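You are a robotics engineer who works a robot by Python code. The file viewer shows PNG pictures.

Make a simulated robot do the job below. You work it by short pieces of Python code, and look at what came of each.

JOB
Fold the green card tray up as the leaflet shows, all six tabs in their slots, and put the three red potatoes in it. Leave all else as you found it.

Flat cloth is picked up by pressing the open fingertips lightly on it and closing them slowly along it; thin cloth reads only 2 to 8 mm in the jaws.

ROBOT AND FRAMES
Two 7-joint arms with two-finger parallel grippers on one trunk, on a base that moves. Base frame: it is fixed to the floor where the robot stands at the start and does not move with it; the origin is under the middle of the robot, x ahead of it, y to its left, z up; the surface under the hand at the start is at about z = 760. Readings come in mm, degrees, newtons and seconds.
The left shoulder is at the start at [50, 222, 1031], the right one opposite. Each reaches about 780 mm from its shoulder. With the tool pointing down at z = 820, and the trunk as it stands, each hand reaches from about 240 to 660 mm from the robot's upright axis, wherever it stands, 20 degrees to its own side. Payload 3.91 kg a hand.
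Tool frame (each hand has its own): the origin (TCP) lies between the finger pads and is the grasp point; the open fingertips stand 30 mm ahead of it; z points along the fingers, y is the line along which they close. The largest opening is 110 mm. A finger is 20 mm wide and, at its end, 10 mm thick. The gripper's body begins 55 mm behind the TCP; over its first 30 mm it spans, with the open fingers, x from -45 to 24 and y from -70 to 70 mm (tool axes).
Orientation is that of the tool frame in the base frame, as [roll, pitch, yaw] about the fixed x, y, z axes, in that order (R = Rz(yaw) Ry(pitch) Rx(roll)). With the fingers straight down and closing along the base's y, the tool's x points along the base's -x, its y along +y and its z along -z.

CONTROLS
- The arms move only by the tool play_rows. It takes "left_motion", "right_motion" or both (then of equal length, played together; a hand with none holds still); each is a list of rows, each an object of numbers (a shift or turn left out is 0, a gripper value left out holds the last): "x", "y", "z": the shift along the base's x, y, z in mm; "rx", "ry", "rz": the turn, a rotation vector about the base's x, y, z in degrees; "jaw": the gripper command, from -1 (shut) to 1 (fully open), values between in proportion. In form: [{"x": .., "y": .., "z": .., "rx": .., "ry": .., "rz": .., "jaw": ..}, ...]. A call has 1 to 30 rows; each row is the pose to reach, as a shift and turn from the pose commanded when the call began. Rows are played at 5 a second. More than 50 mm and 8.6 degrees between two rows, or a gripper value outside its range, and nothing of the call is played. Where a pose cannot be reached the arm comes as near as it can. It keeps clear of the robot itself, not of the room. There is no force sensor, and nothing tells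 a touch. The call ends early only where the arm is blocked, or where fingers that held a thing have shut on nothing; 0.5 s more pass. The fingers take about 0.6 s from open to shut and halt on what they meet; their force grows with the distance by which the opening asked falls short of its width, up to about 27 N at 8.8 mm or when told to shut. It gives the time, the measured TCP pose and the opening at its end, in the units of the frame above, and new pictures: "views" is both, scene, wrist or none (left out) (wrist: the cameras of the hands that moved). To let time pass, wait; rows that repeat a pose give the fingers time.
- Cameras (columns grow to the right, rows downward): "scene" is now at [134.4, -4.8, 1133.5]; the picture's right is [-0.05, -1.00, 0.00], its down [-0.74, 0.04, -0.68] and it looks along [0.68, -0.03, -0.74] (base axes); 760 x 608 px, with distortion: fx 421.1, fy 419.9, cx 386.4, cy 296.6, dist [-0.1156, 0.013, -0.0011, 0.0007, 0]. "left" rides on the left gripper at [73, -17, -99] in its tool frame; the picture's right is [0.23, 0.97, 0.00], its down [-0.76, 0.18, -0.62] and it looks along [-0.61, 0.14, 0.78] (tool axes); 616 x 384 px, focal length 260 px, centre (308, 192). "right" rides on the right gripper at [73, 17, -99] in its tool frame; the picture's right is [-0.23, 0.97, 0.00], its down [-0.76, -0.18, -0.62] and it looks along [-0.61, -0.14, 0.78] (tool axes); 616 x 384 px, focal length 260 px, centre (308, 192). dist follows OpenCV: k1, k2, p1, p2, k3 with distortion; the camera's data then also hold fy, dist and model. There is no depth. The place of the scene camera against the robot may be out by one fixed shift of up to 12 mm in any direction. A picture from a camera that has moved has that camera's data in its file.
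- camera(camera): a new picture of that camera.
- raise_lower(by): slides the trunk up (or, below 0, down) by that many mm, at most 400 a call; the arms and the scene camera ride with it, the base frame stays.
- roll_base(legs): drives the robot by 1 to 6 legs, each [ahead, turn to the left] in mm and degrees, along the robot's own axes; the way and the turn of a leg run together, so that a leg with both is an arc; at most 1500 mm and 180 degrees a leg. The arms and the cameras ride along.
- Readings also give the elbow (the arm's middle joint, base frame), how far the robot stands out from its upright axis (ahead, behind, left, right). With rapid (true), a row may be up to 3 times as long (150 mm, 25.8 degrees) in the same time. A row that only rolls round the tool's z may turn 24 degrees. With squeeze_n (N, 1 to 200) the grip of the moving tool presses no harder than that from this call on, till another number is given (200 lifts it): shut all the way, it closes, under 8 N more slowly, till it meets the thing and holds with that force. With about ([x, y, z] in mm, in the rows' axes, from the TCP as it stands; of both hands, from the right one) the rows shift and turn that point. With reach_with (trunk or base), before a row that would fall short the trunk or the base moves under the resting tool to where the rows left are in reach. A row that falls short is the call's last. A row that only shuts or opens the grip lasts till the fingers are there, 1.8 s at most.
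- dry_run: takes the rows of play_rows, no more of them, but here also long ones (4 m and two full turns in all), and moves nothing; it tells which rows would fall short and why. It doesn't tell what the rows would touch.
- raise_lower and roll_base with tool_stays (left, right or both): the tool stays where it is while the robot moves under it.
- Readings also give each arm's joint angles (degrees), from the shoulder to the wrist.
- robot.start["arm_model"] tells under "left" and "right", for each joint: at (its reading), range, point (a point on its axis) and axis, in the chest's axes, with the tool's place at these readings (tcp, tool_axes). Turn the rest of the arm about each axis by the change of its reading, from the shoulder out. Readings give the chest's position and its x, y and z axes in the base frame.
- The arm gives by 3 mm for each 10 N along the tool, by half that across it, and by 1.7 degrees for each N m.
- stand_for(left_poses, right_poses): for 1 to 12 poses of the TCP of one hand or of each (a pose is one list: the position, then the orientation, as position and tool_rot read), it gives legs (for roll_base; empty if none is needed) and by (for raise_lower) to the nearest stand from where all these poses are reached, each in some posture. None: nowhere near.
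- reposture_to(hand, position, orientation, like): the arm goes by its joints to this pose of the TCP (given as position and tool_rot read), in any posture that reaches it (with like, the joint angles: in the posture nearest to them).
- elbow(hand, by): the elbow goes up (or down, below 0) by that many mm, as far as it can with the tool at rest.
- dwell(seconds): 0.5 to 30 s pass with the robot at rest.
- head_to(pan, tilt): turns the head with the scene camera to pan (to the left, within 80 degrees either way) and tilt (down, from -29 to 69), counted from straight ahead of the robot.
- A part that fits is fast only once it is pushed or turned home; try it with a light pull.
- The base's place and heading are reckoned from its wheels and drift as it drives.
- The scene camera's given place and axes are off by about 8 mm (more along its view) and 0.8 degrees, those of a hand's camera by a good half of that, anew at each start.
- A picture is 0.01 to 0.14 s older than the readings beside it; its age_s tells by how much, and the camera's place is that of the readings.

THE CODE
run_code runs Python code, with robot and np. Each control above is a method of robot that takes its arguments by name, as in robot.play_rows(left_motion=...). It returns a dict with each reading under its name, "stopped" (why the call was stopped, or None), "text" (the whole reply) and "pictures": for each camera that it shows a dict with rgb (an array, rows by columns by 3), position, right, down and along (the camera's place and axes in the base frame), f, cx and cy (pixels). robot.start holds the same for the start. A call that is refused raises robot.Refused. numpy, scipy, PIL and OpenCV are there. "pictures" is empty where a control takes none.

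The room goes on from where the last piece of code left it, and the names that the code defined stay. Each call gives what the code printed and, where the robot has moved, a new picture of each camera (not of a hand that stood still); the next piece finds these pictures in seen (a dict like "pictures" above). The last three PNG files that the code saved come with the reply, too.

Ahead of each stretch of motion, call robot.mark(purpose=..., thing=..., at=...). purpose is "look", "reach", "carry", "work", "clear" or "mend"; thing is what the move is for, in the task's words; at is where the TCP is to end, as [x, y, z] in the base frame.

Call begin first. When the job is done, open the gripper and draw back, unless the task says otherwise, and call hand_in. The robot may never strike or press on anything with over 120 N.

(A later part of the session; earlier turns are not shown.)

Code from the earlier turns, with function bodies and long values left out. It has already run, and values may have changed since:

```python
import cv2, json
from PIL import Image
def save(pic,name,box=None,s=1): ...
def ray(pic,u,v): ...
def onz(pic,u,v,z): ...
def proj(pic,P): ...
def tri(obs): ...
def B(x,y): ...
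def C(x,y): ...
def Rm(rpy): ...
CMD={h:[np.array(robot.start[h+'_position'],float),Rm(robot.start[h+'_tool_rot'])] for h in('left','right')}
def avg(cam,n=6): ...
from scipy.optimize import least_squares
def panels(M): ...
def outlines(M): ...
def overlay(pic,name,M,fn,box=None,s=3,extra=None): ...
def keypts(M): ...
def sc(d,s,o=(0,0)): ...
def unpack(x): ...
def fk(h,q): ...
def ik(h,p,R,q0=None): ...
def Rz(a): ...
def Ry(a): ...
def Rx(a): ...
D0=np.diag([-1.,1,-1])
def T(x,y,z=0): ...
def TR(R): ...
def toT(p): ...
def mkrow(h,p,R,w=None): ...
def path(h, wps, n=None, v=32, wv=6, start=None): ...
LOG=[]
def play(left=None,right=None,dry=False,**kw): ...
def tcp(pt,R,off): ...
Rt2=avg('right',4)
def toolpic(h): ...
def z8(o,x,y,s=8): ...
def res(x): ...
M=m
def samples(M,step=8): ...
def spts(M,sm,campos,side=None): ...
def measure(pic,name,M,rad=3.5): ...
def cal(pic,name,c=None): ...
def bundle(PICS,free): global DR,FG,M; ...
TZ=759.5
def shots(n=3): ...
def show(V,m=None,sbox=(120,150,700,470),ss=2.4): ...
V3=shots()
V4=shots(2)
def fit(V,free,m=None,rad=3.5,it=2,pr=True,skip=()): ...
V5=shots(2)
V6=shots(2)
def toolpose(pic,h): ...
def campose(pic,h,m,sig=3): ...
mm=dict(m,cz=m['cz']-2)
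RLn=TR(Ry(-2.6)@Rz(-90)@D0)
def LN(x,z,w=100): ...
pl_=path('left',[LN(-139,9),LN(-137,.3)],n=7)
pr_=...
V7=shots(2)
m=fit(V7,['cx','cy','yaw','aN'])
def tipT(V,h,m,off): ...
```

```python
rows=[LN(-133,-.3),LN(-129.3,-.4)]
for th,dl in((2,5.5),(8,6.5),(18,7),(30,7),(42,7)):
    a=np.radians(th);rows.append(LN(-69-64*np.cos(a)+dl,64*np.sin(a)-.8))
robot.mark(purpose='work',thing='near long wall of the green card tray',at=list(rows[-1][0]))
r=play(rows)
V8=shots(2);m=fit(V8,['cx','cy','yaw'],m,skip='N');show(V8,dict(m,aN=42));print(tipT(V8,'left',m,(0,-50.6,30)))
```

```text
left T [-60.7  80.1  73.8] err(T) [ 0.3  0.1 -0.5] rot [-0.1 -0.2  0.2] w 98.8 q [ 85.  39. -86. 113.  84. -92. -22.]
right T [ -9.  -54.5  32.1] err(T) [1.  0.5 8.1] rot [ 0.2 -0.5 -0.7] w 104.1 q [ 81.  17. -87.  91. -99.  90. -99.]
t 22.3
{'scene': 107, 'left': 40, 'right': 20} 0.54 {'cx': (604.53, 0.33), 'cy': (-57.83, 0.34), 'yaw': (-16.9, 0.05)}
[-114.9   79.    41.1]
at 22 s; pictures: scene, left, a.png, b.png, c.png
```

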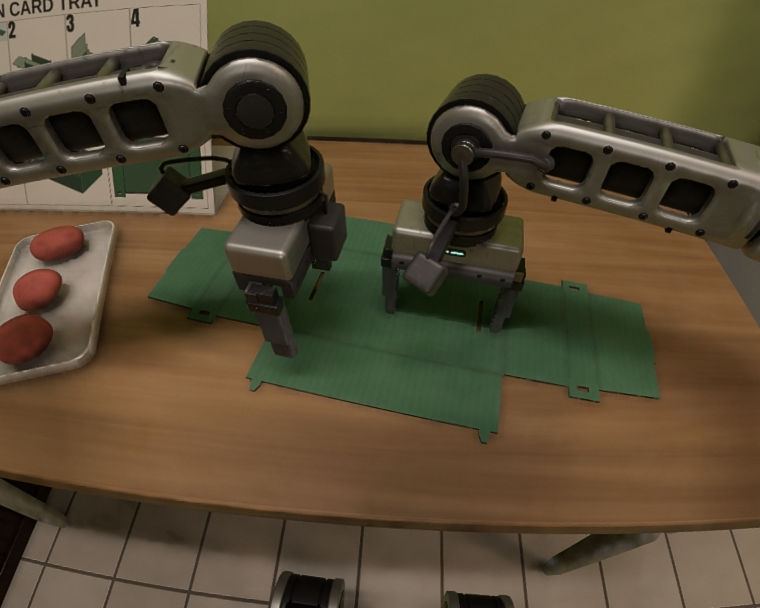

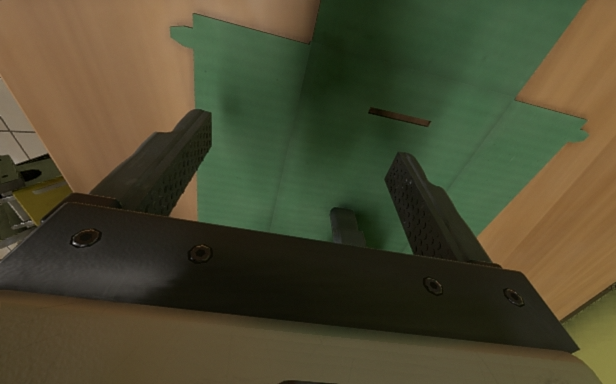

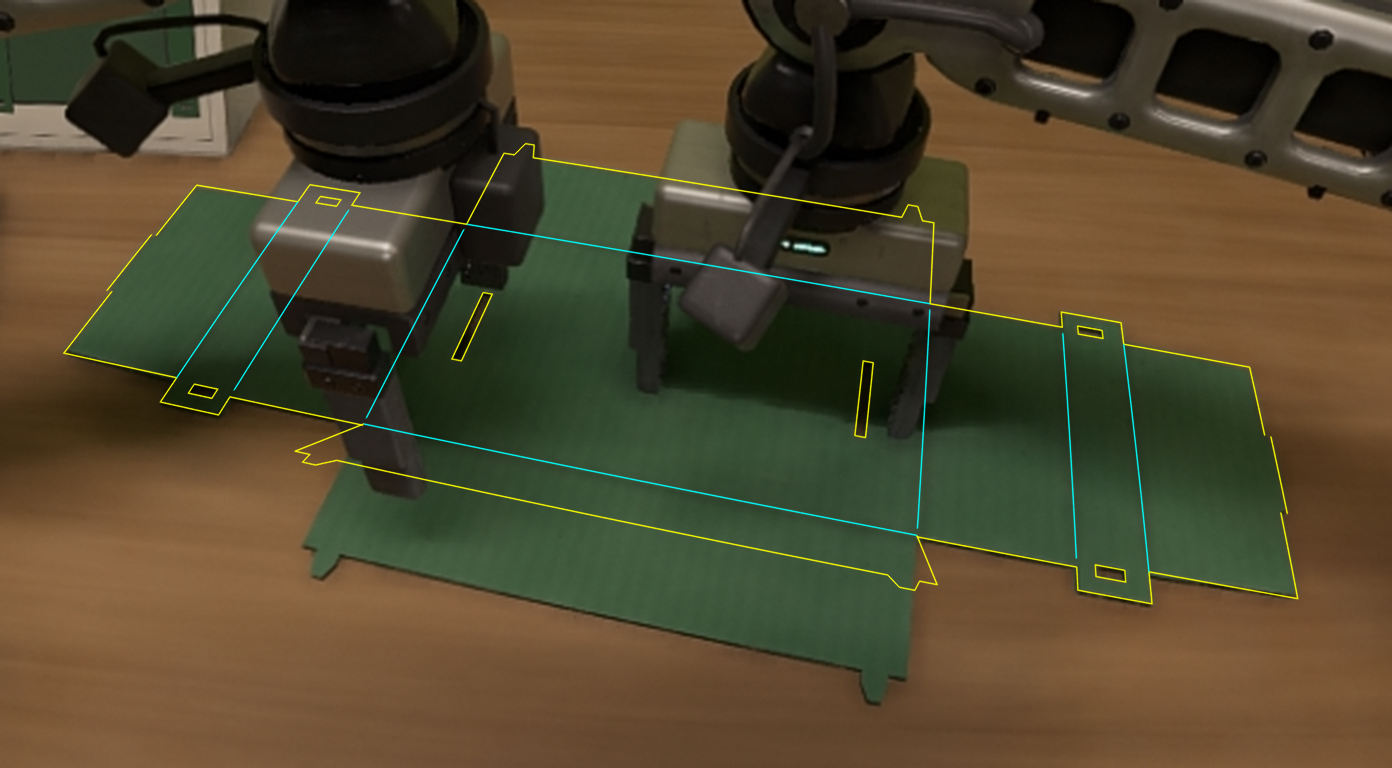

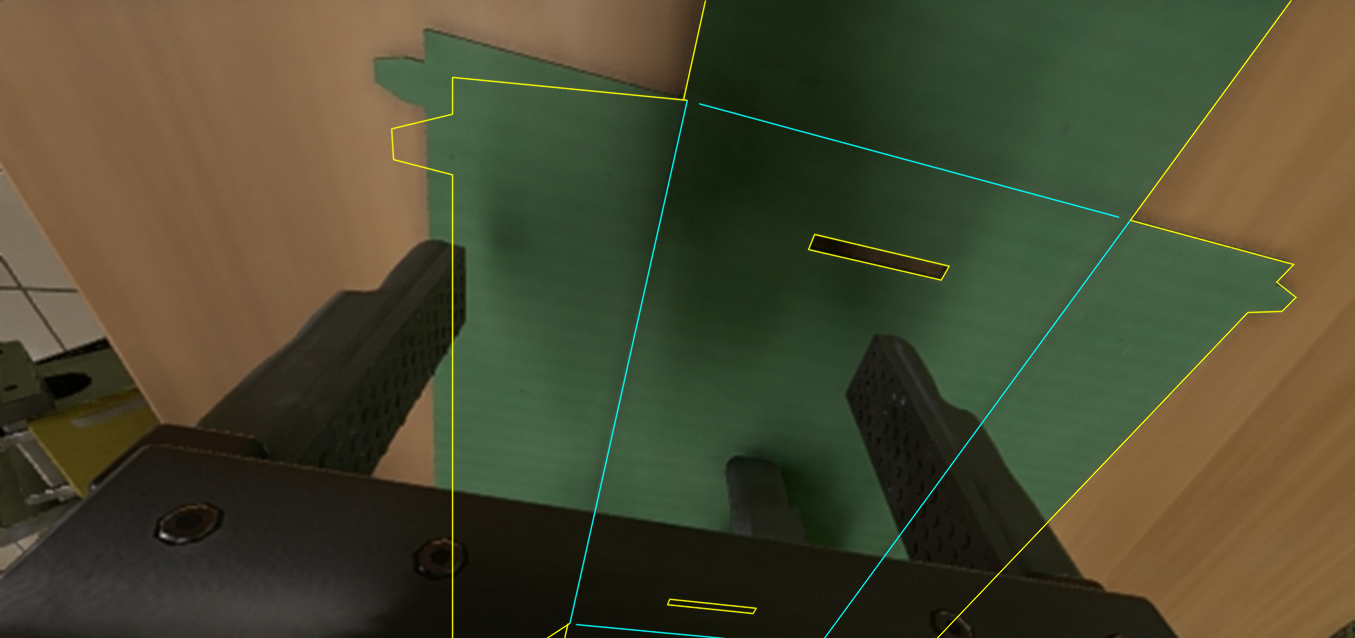

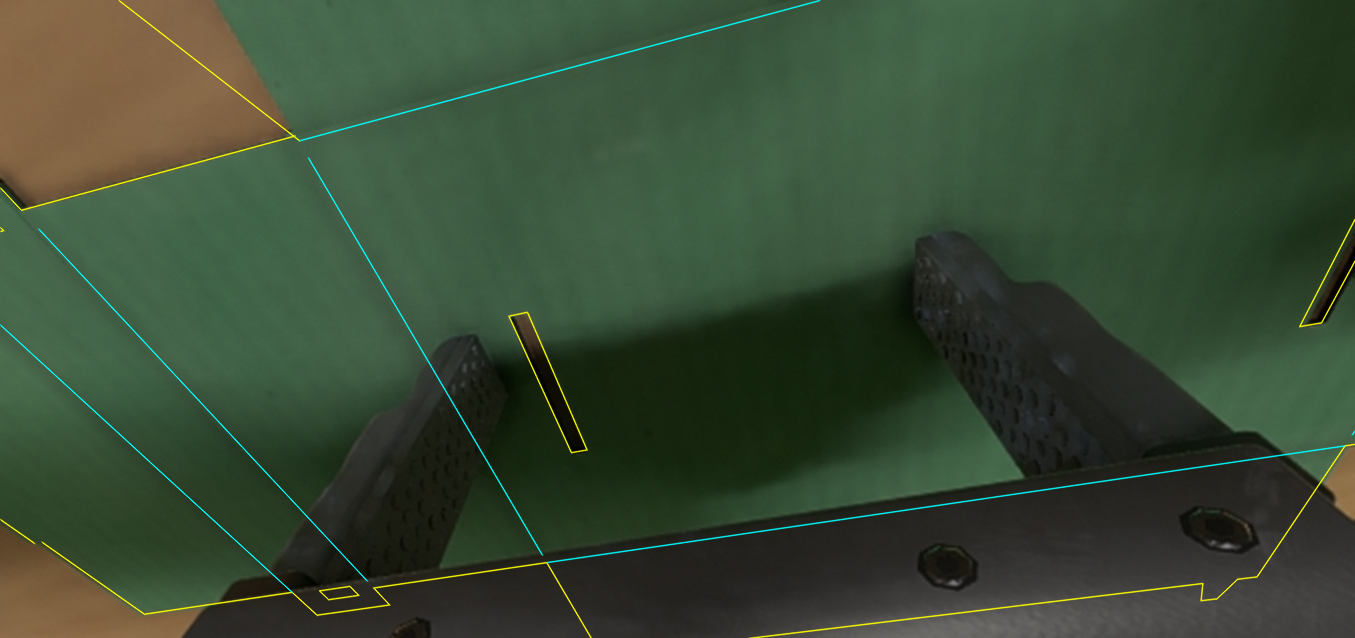

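```python
m=fit(V8,['cx','cy','yaw','aN','aF'],dict(m,aN=1));show(V8,m)
for V in(V3,V4,V5,V6,V7):
    pass
mm=fit(V7,['cx','cy','yaw','aN','aF'],M)
save(V8['scene'],'c.png',(230,330,530,460),5)
Sc=cal(V8['scene'],'scene')
M.update(cx=m['cx'],cy=m['cy'],yaw=m['yaw'])
for uv in [(0,470),(200,499),(380,515),(600,526),(759,526),(655,163),(759,325),(92,352),(116,225),(0,383),(214,214),(252,147)]: print(uv,toT(onz(Sc,*uv,759.5)))
```

```text
{'scene': 146, 'left': 63, 'right': 32} 0.53 {'cx': (604.66, 0.32), 'cy': (-57.8, 0.33), 'yaw': (-16.94, 0.04), 'aN': (0.0, 0.19), 'aF': (0.16, 0.15)}
{'scene': 124, 'left': 48, 'right': 31} 0.53 {'cx': (602.01, 0.32), 'cy': (-57.24, 0.33), 'yaw': (-15.99, 0.05), 'aN': (0.35, 0.2), 'aF': (0.13, 0.17)}
(0, 470) [-288.9  307.6    0. ]
(200, 499) [-252.4  111.6    0. ]
(380, 515) [-226.4  -35.7    0. ]
(600, 526) [-199.2 -213.9    0. ]
(759, 526) [-179.  -361.6    0. ]
(655, 163) [ 428.2 -381.1    0. ]
(759, 325) [  66.9 -439.2    0. ]
(92, 352) [-149.9  300.2    0. ]
(116, 225) [ 43.  413.2   0. ]
(0, 383) [-213.5  379.5    0. ]
(214, 214) [ 96.7 283.2   0. ]
(252, 147) [282.8 313.5   0. ]
at 22 s; pictures: a.png, b.png, c.png
```

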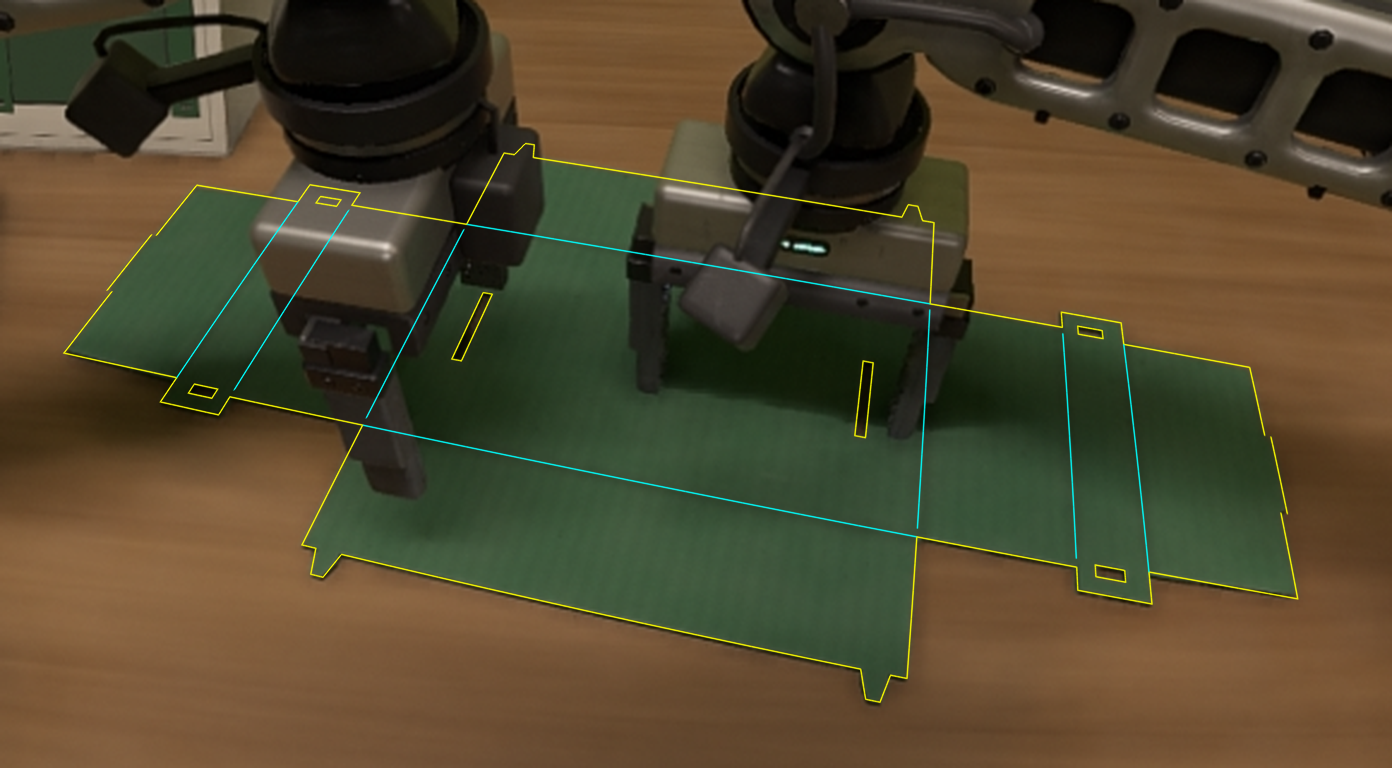

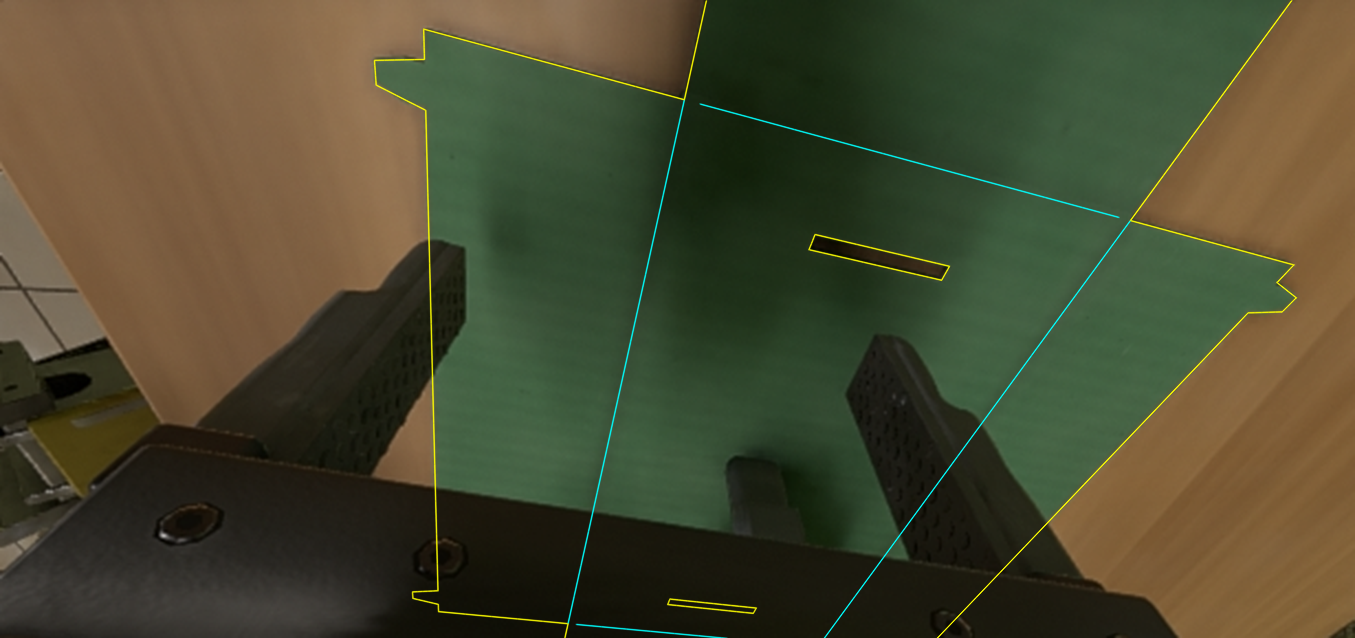

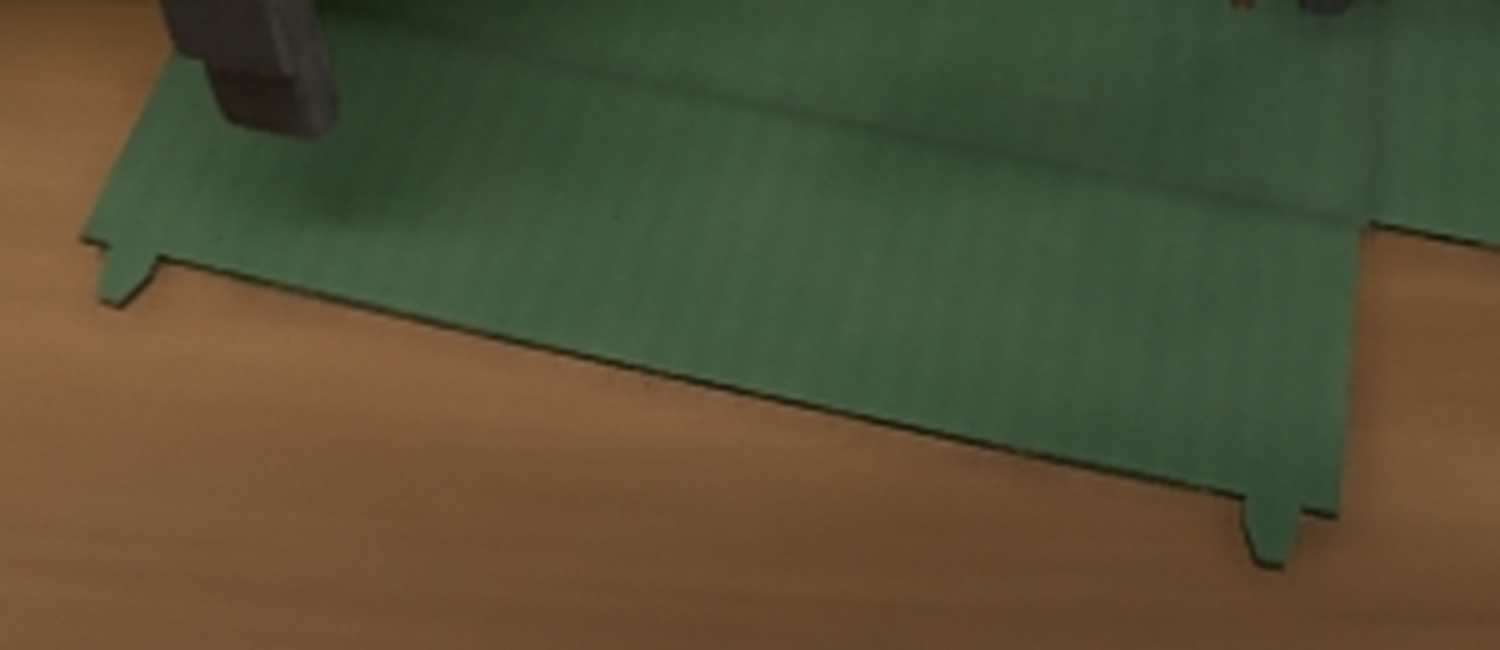

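```python
def ortho(pic,h,m,xr,yr,z,s=20,fn='a.png',grid=5):
    q=cal(pic,h);X,Y=np.meshgrid(np.arange(xr[1],xr[0],-1/s),np.arange(yr[1],yr[0],-1/s),indexing='ij')
    P=np.c_[X.ravel(),Y.ravel(),np.zeros(X.size)]@Rz(m['yaw']).T+[m['cx'],m['cy'],m['cz']+z];uv=proj(q,P).reshape(*X.shape,2).astype(np.float32)
    im=cv2.remap(pic['rgb'],uv[...,0],uv[...,1],cv2.INTER_CUBIC);im=np.clip(im*1.5,0,255).astype(np.uint8)
    for x in np.arange(np.ceil(xr[0]/grid)*grid,xr[1],grid):
        i=int((xr[1]-x)*s);im[min(i,im.shape[0]-1),::4]=255;cv2.putText(im,str(int(x)),(2,i-2),0,.45,(255,255,0))
    for y in np.arange(np.ceil(yr[0]/grid)*grid,yr[1],grid):
        j=int((yr[1]-y)*s);im[::4,min(j,im.shape[1]-1)]=255;cv2.putText(im,str(int(y)),(j+2,12),0,.45,(255,255,0))
    Image.fromarray(im).save(fn);return im
ortho(V7['left'],'left',mm,(-152,-120),(95,130),1.5,25)
ortho(V7['left'],'left',mm,(-85,-50),(105,140),1.5,25,'b.png')
m3=fit(V3,['cx','cy','yaw'],dict(M,cx=599.5,cy=-55.8,yaw=-14.95))
ortho(V3['right'],'right',m3,(-85,-10),(-230,-110),1.5,11,'c.png');
```

```text
{'scene': 121, 'left': 41, 'right': 27} 0.44 {'cx': (599.57, 0.31), 'cy': (-55.8, 0.33), 'yaw': (-14.95, 0.05)}
at 22 s; pictures: a.png, b.png, c.png
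```

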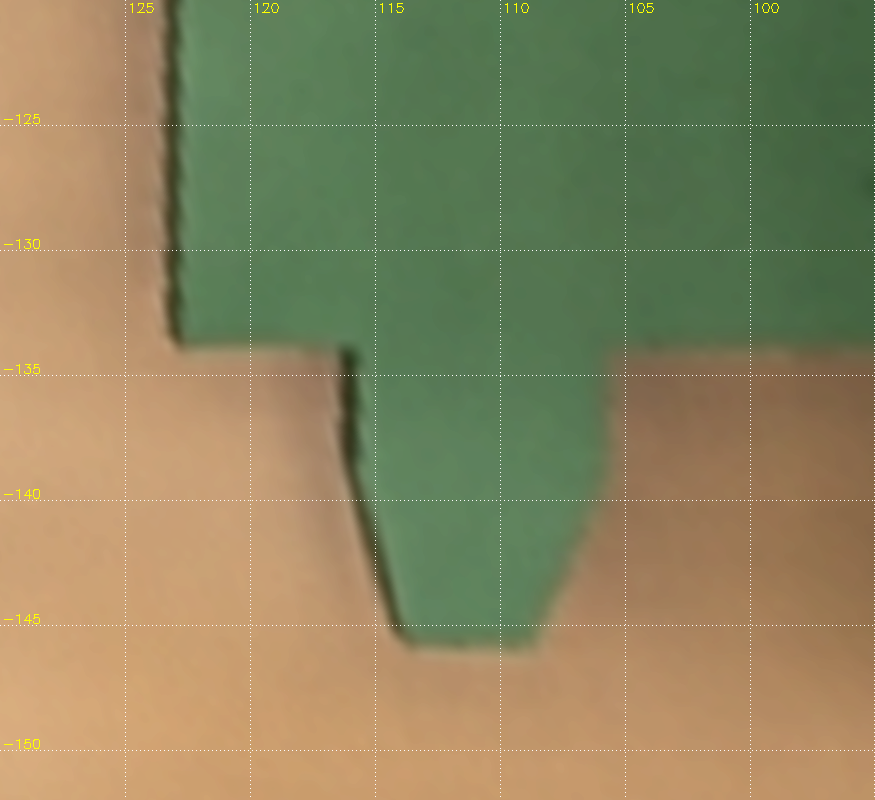

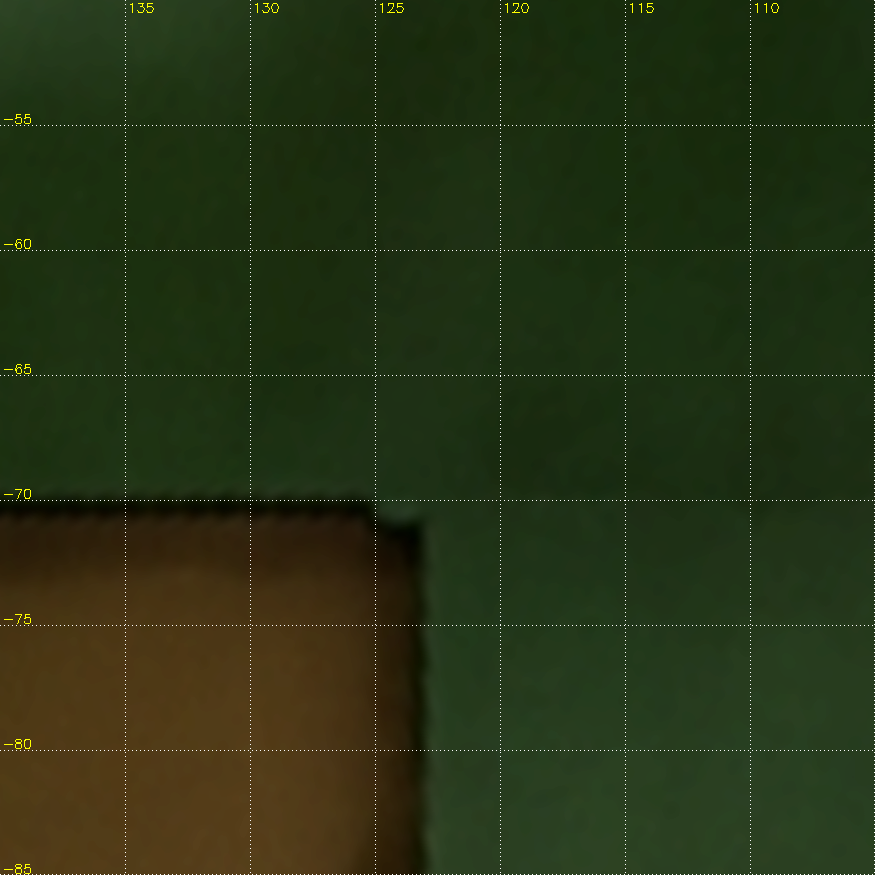

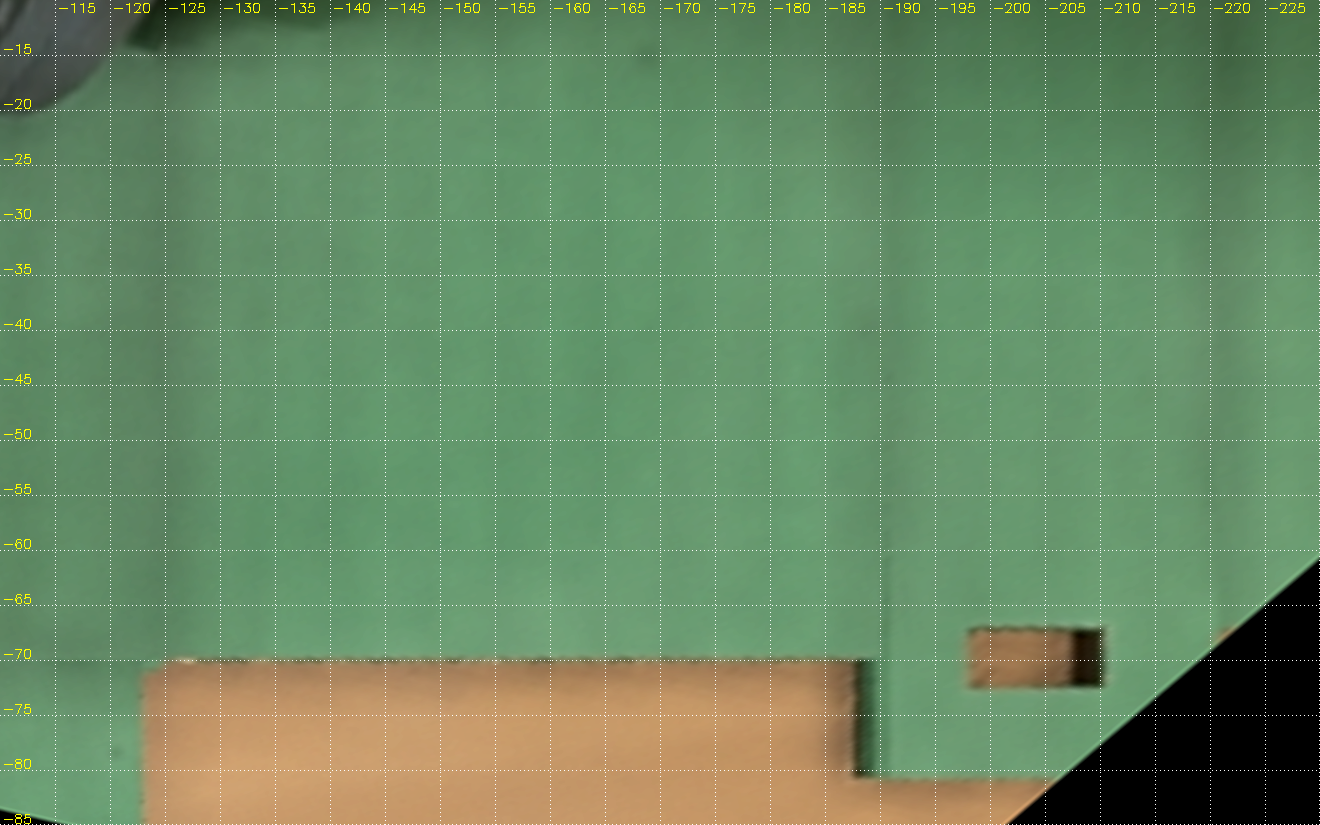

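```python
M.update(Lh=125,He=65.3,G=30,Hi=64.6,s0=7.6,s1=20.1,tabw0=5.4,Wh=70,H=63.9,tabh=12)
RD=TR(D0)
pl_=path('left',[(T(-140,108,50),TR(Rz(-12)@D0),30),(T(-145.5,111,35.5),RD,24)],n=15)
robot.mark(purpose='mend',thing='tab of the near long wall',at=list(pl_[-1][0]))
r=play(pl_)
V9=shots(2);m=fit(V9,['cx','cy','yaw']);show(V9,m);print(tipT(V9,'left',m,(0,0,30)))
```

```text
left T [-145.5  110.3   34.5] err(T) [-0.  -0.7 -1. ] rot [ 0.2 -0.2 -0.2] w 24.0 q [ 78.  51. -87. 130.  80. -90.  72.]
right T [-11.1 -54.5  32.1] err(T) [1.  0.5 8.1] rot [ 0.2 -0.5 -0.6] w 104.1 q [  81.   17.  -87.   91.  -99.   90. -100.]
t 25.8
{'scene': 132, 'left': 29, 'right': 20} 0.49 {'cx': (604.48, 0.33), 'cy': (-57.47, 0.34), 'yaw': (-16.92, 0.05)}
[-146.3  110.5    3.8]
at 26 s; pictures: scene, left, a.png, b.png, c.png
```

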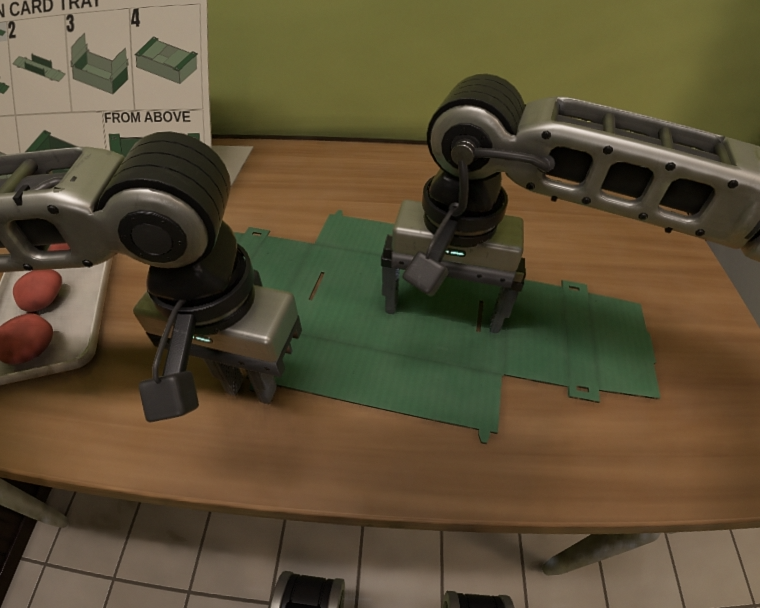

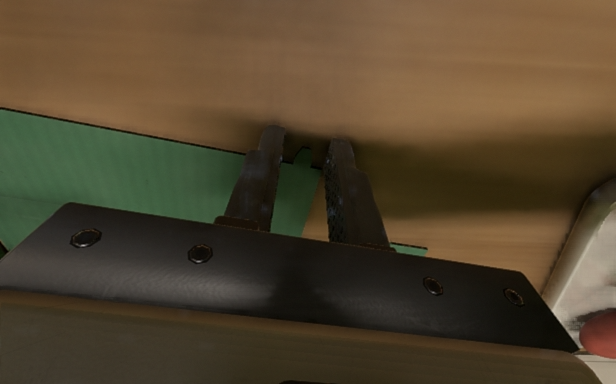

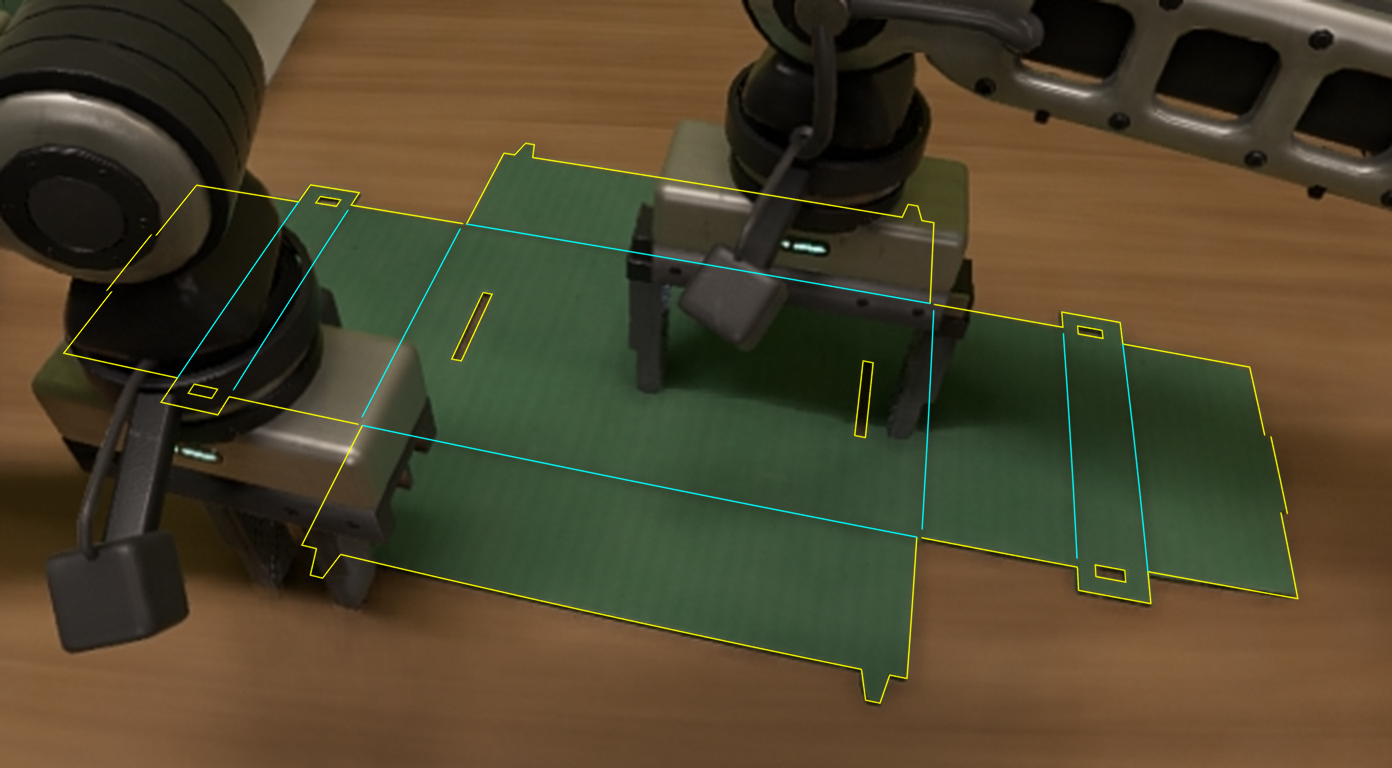

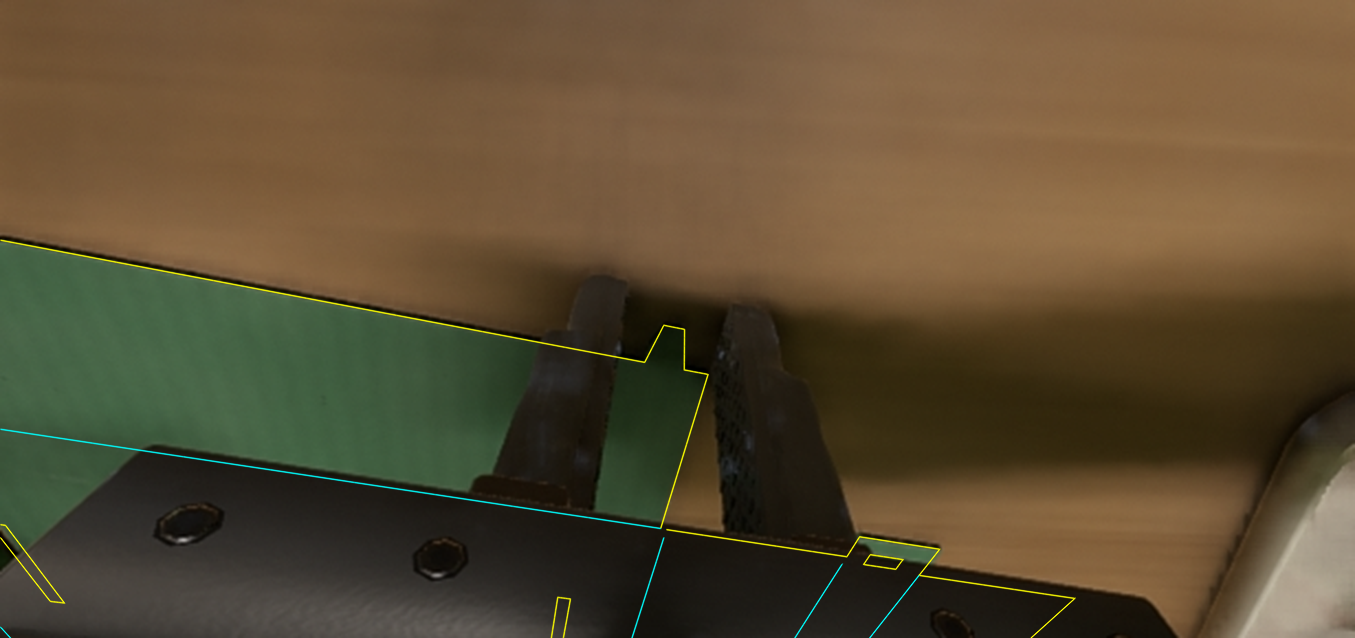

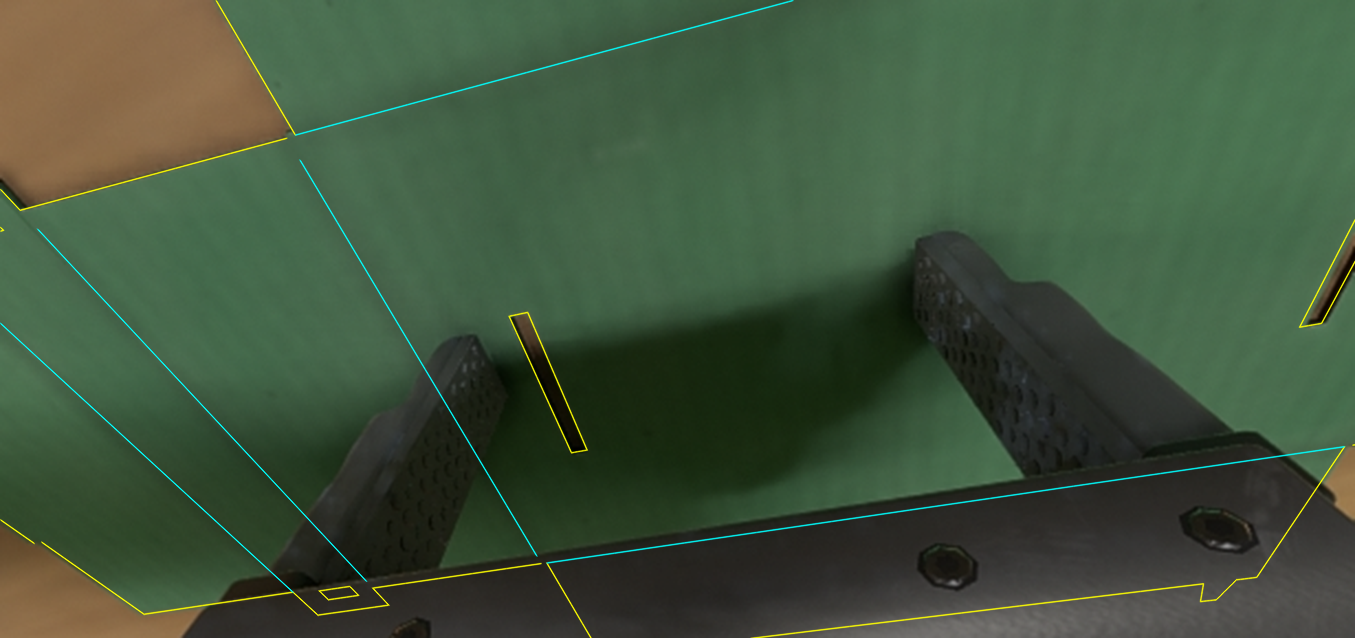

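```python
rows=[(T(-145.2,111.2,32),RD,24),(T(-144,111.2,30.8),RD,24),(T(-144,111.2,30.8),RD,0)]
robot.mark(purpose='reach',thing='tab of the near long wall',at=list(rows[-1][0]))
r=play(rows,squeeze_n=15)
Va=avg('left',2);save(Va,'c.png',(240,100,380,200),8)
def arcN(th,w=0,dr=0):
    a=np.radians(th);rr=66.8+dr
    return (T(-144+66.8-rr*np.cos(a),111.2,31.2+rr*np.sin(a)),RD,w)
if r['left_width']>6:
    robot.mark(purpose='work',thing='near long wall of the green card tray',at=list(arcN(12)[0]))
    r=play([arcN(t) for t in(3,7,12)])
V10=shots(2);m=fit(V10,['cx','cy','yaw'],skip='N');overlay(V10['scene'],'scene',dict(m,aN=12),'a.png',(120,150,700,470),2.4);overlay(V10['left'],'left',dict(m,aN=12),'b.png',(140,80,440,260),4)
```

```text
left T [-143.6  110.6   31.2] err(T) [ 0.4 -0.6  0.4] rot [ 0.1 -0.3  0.2] w 8.4 q [ 78.  51. -88. 130.  79. -90.  72.]
right T [-11.1 -54.5  32.1] err(T) [1.  0.5 8.1] rot [ 0.2 -0.5 -0.6] w 104.1 q [  81.   17.  -87.   91.  -99.   90. -100.]
t 27.3
left T [-144.1  110.3   41.6] err(T) [-1.6 -0.9 -3.5] rot [0.1 0.  0. ] w 8.3 q [ 79.  50. -86. 130.  81. -91.  72.]
right T [-11.1 -54.5  32.1] err(T) [1.  0.5 8.1] rot [ 0.2 -0.5 -0.6] w 104.1 q [  81.   17.  -87.   91.  -99.   90. -100.]
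t 28.4
{'scene': 96, 'left': 11, 'right': 20} 0.53 {'cx': (604.34, 0.34), 'cy': (-57.44, 0.36), 'yaw': (-16.86, 0.06)}
at 28 s; pictures: scene, left, c.png, a.png, b.png
```

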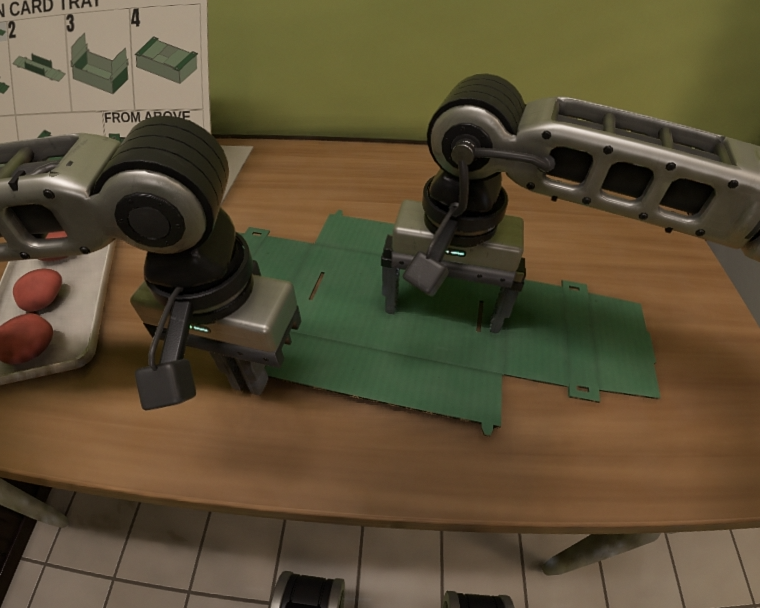

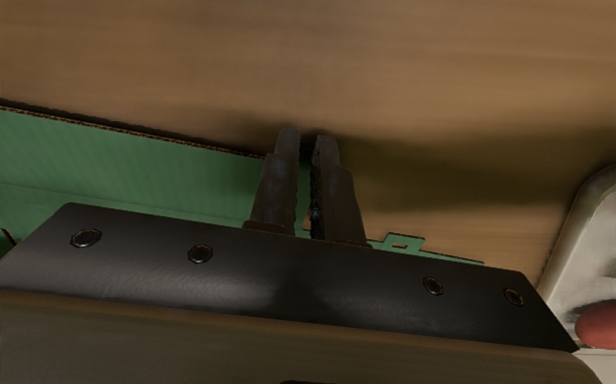

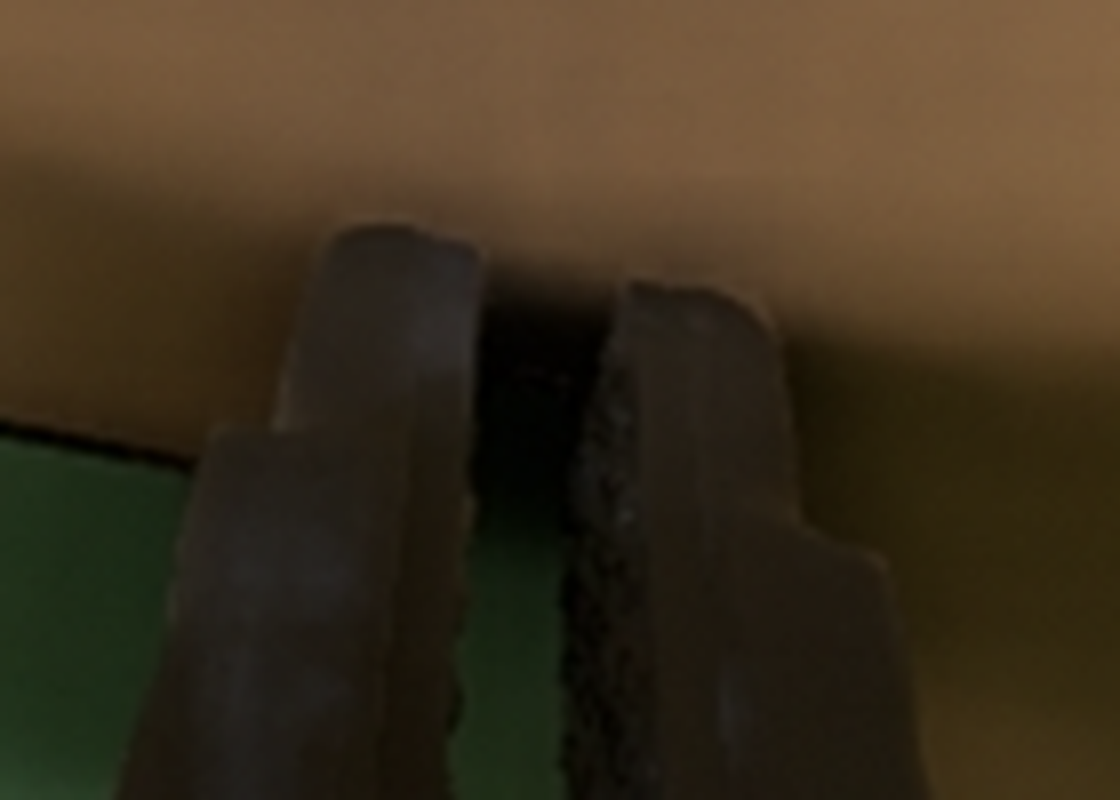

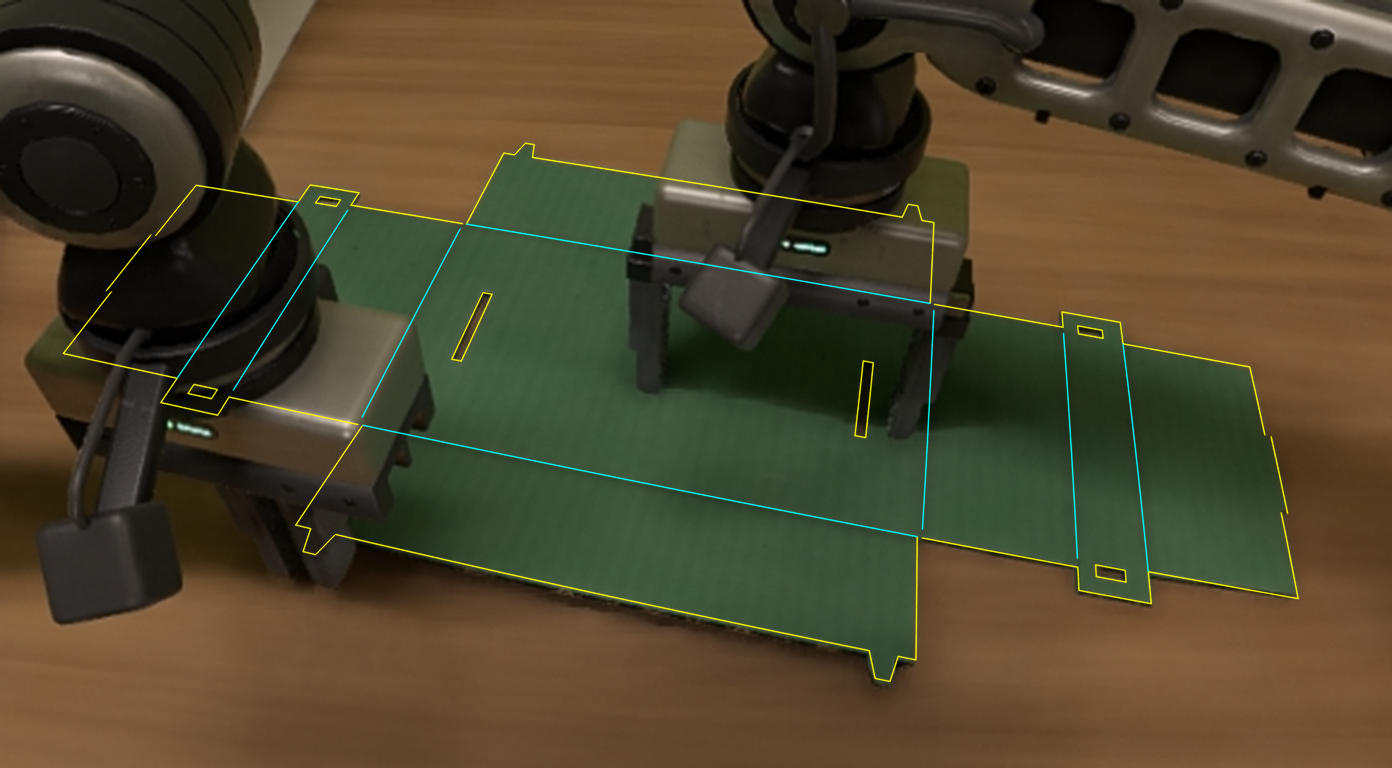

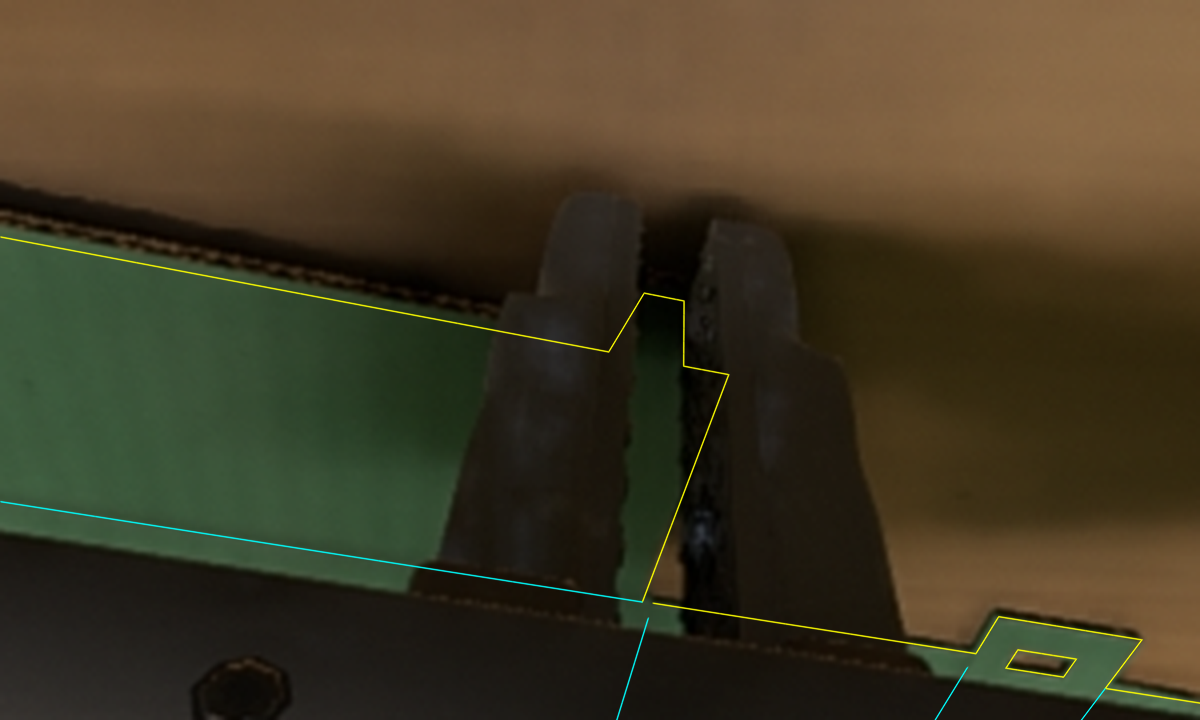

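```python
m=fit(V10,['cx','cy','yaw','aN','cz','tx','ty'],dict(m,aN=10),rad=5,it=3);show(V10,m)
print(toT(toolpose(dict(V10['left'],d=np.zeros(6)),'left')[0]),V10['left']['d'],tipT(V10,'left',m,(0,0,30)))
print(r['text'])
```

```text
{'scene': 128, 'left': 30, 'right': 34} 0.55 {'cx': (604.51, 0.35), 'cy': (-57.55, 0.36), 'yaw': (-16.9, 0.05), 'aN': (10.29, 0.19), 'cz': (760.36, 0.34), 'tx': (-0.06, 0.05), 'ty': (-0.07, 0.08)}
[-144.2  110.6   42. ] [ 0.3  0.4 -0.  -0.   0.  -0. ] [-143.4  110.9   12.2]
time: 28.4
left_position: [498.9, 89.7, 801.1]
left_tool_rot: [179.9, 0.0, 163.1]
left_width: 8.3
left_joint angles: [78.8, 50.5, -86.3, 129.6, 81.4, -90.9, 71.8]
left_elbow: [474.8, 377.3, 990.2]
right_position: [578.2, -106.7, 791.6]
right_tool_rot: [179.8, 0.5, 163.4]
right_width: 104.1
right_joint angles: [80.7, 17.1, -87.1, 91.2, -99.1, 90.3, -99.5]
right_elbow: [432.4, -356.1, 983.0]
left joints allow a turn about the tool's z of: [240.0, -100.0]
trunk travel left (down, up): [-271.0, 212.0]
robot x, y, heading: [149.5, -13.2, -10.1]
stands out: [483.0, 293.0, 499.0, 347.0]
chest position: [149.7, -11.1, 1029.7]
chest axes: [[0.9851, -0.1722, 0.0013], [0.1722, 0.9851, 0.0], [-0.0013, 0.0003, 1.0]]
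head pan, tilt: [5.9, 48.0]
at 28 s; pictures: a.png, b.png, c.png
```

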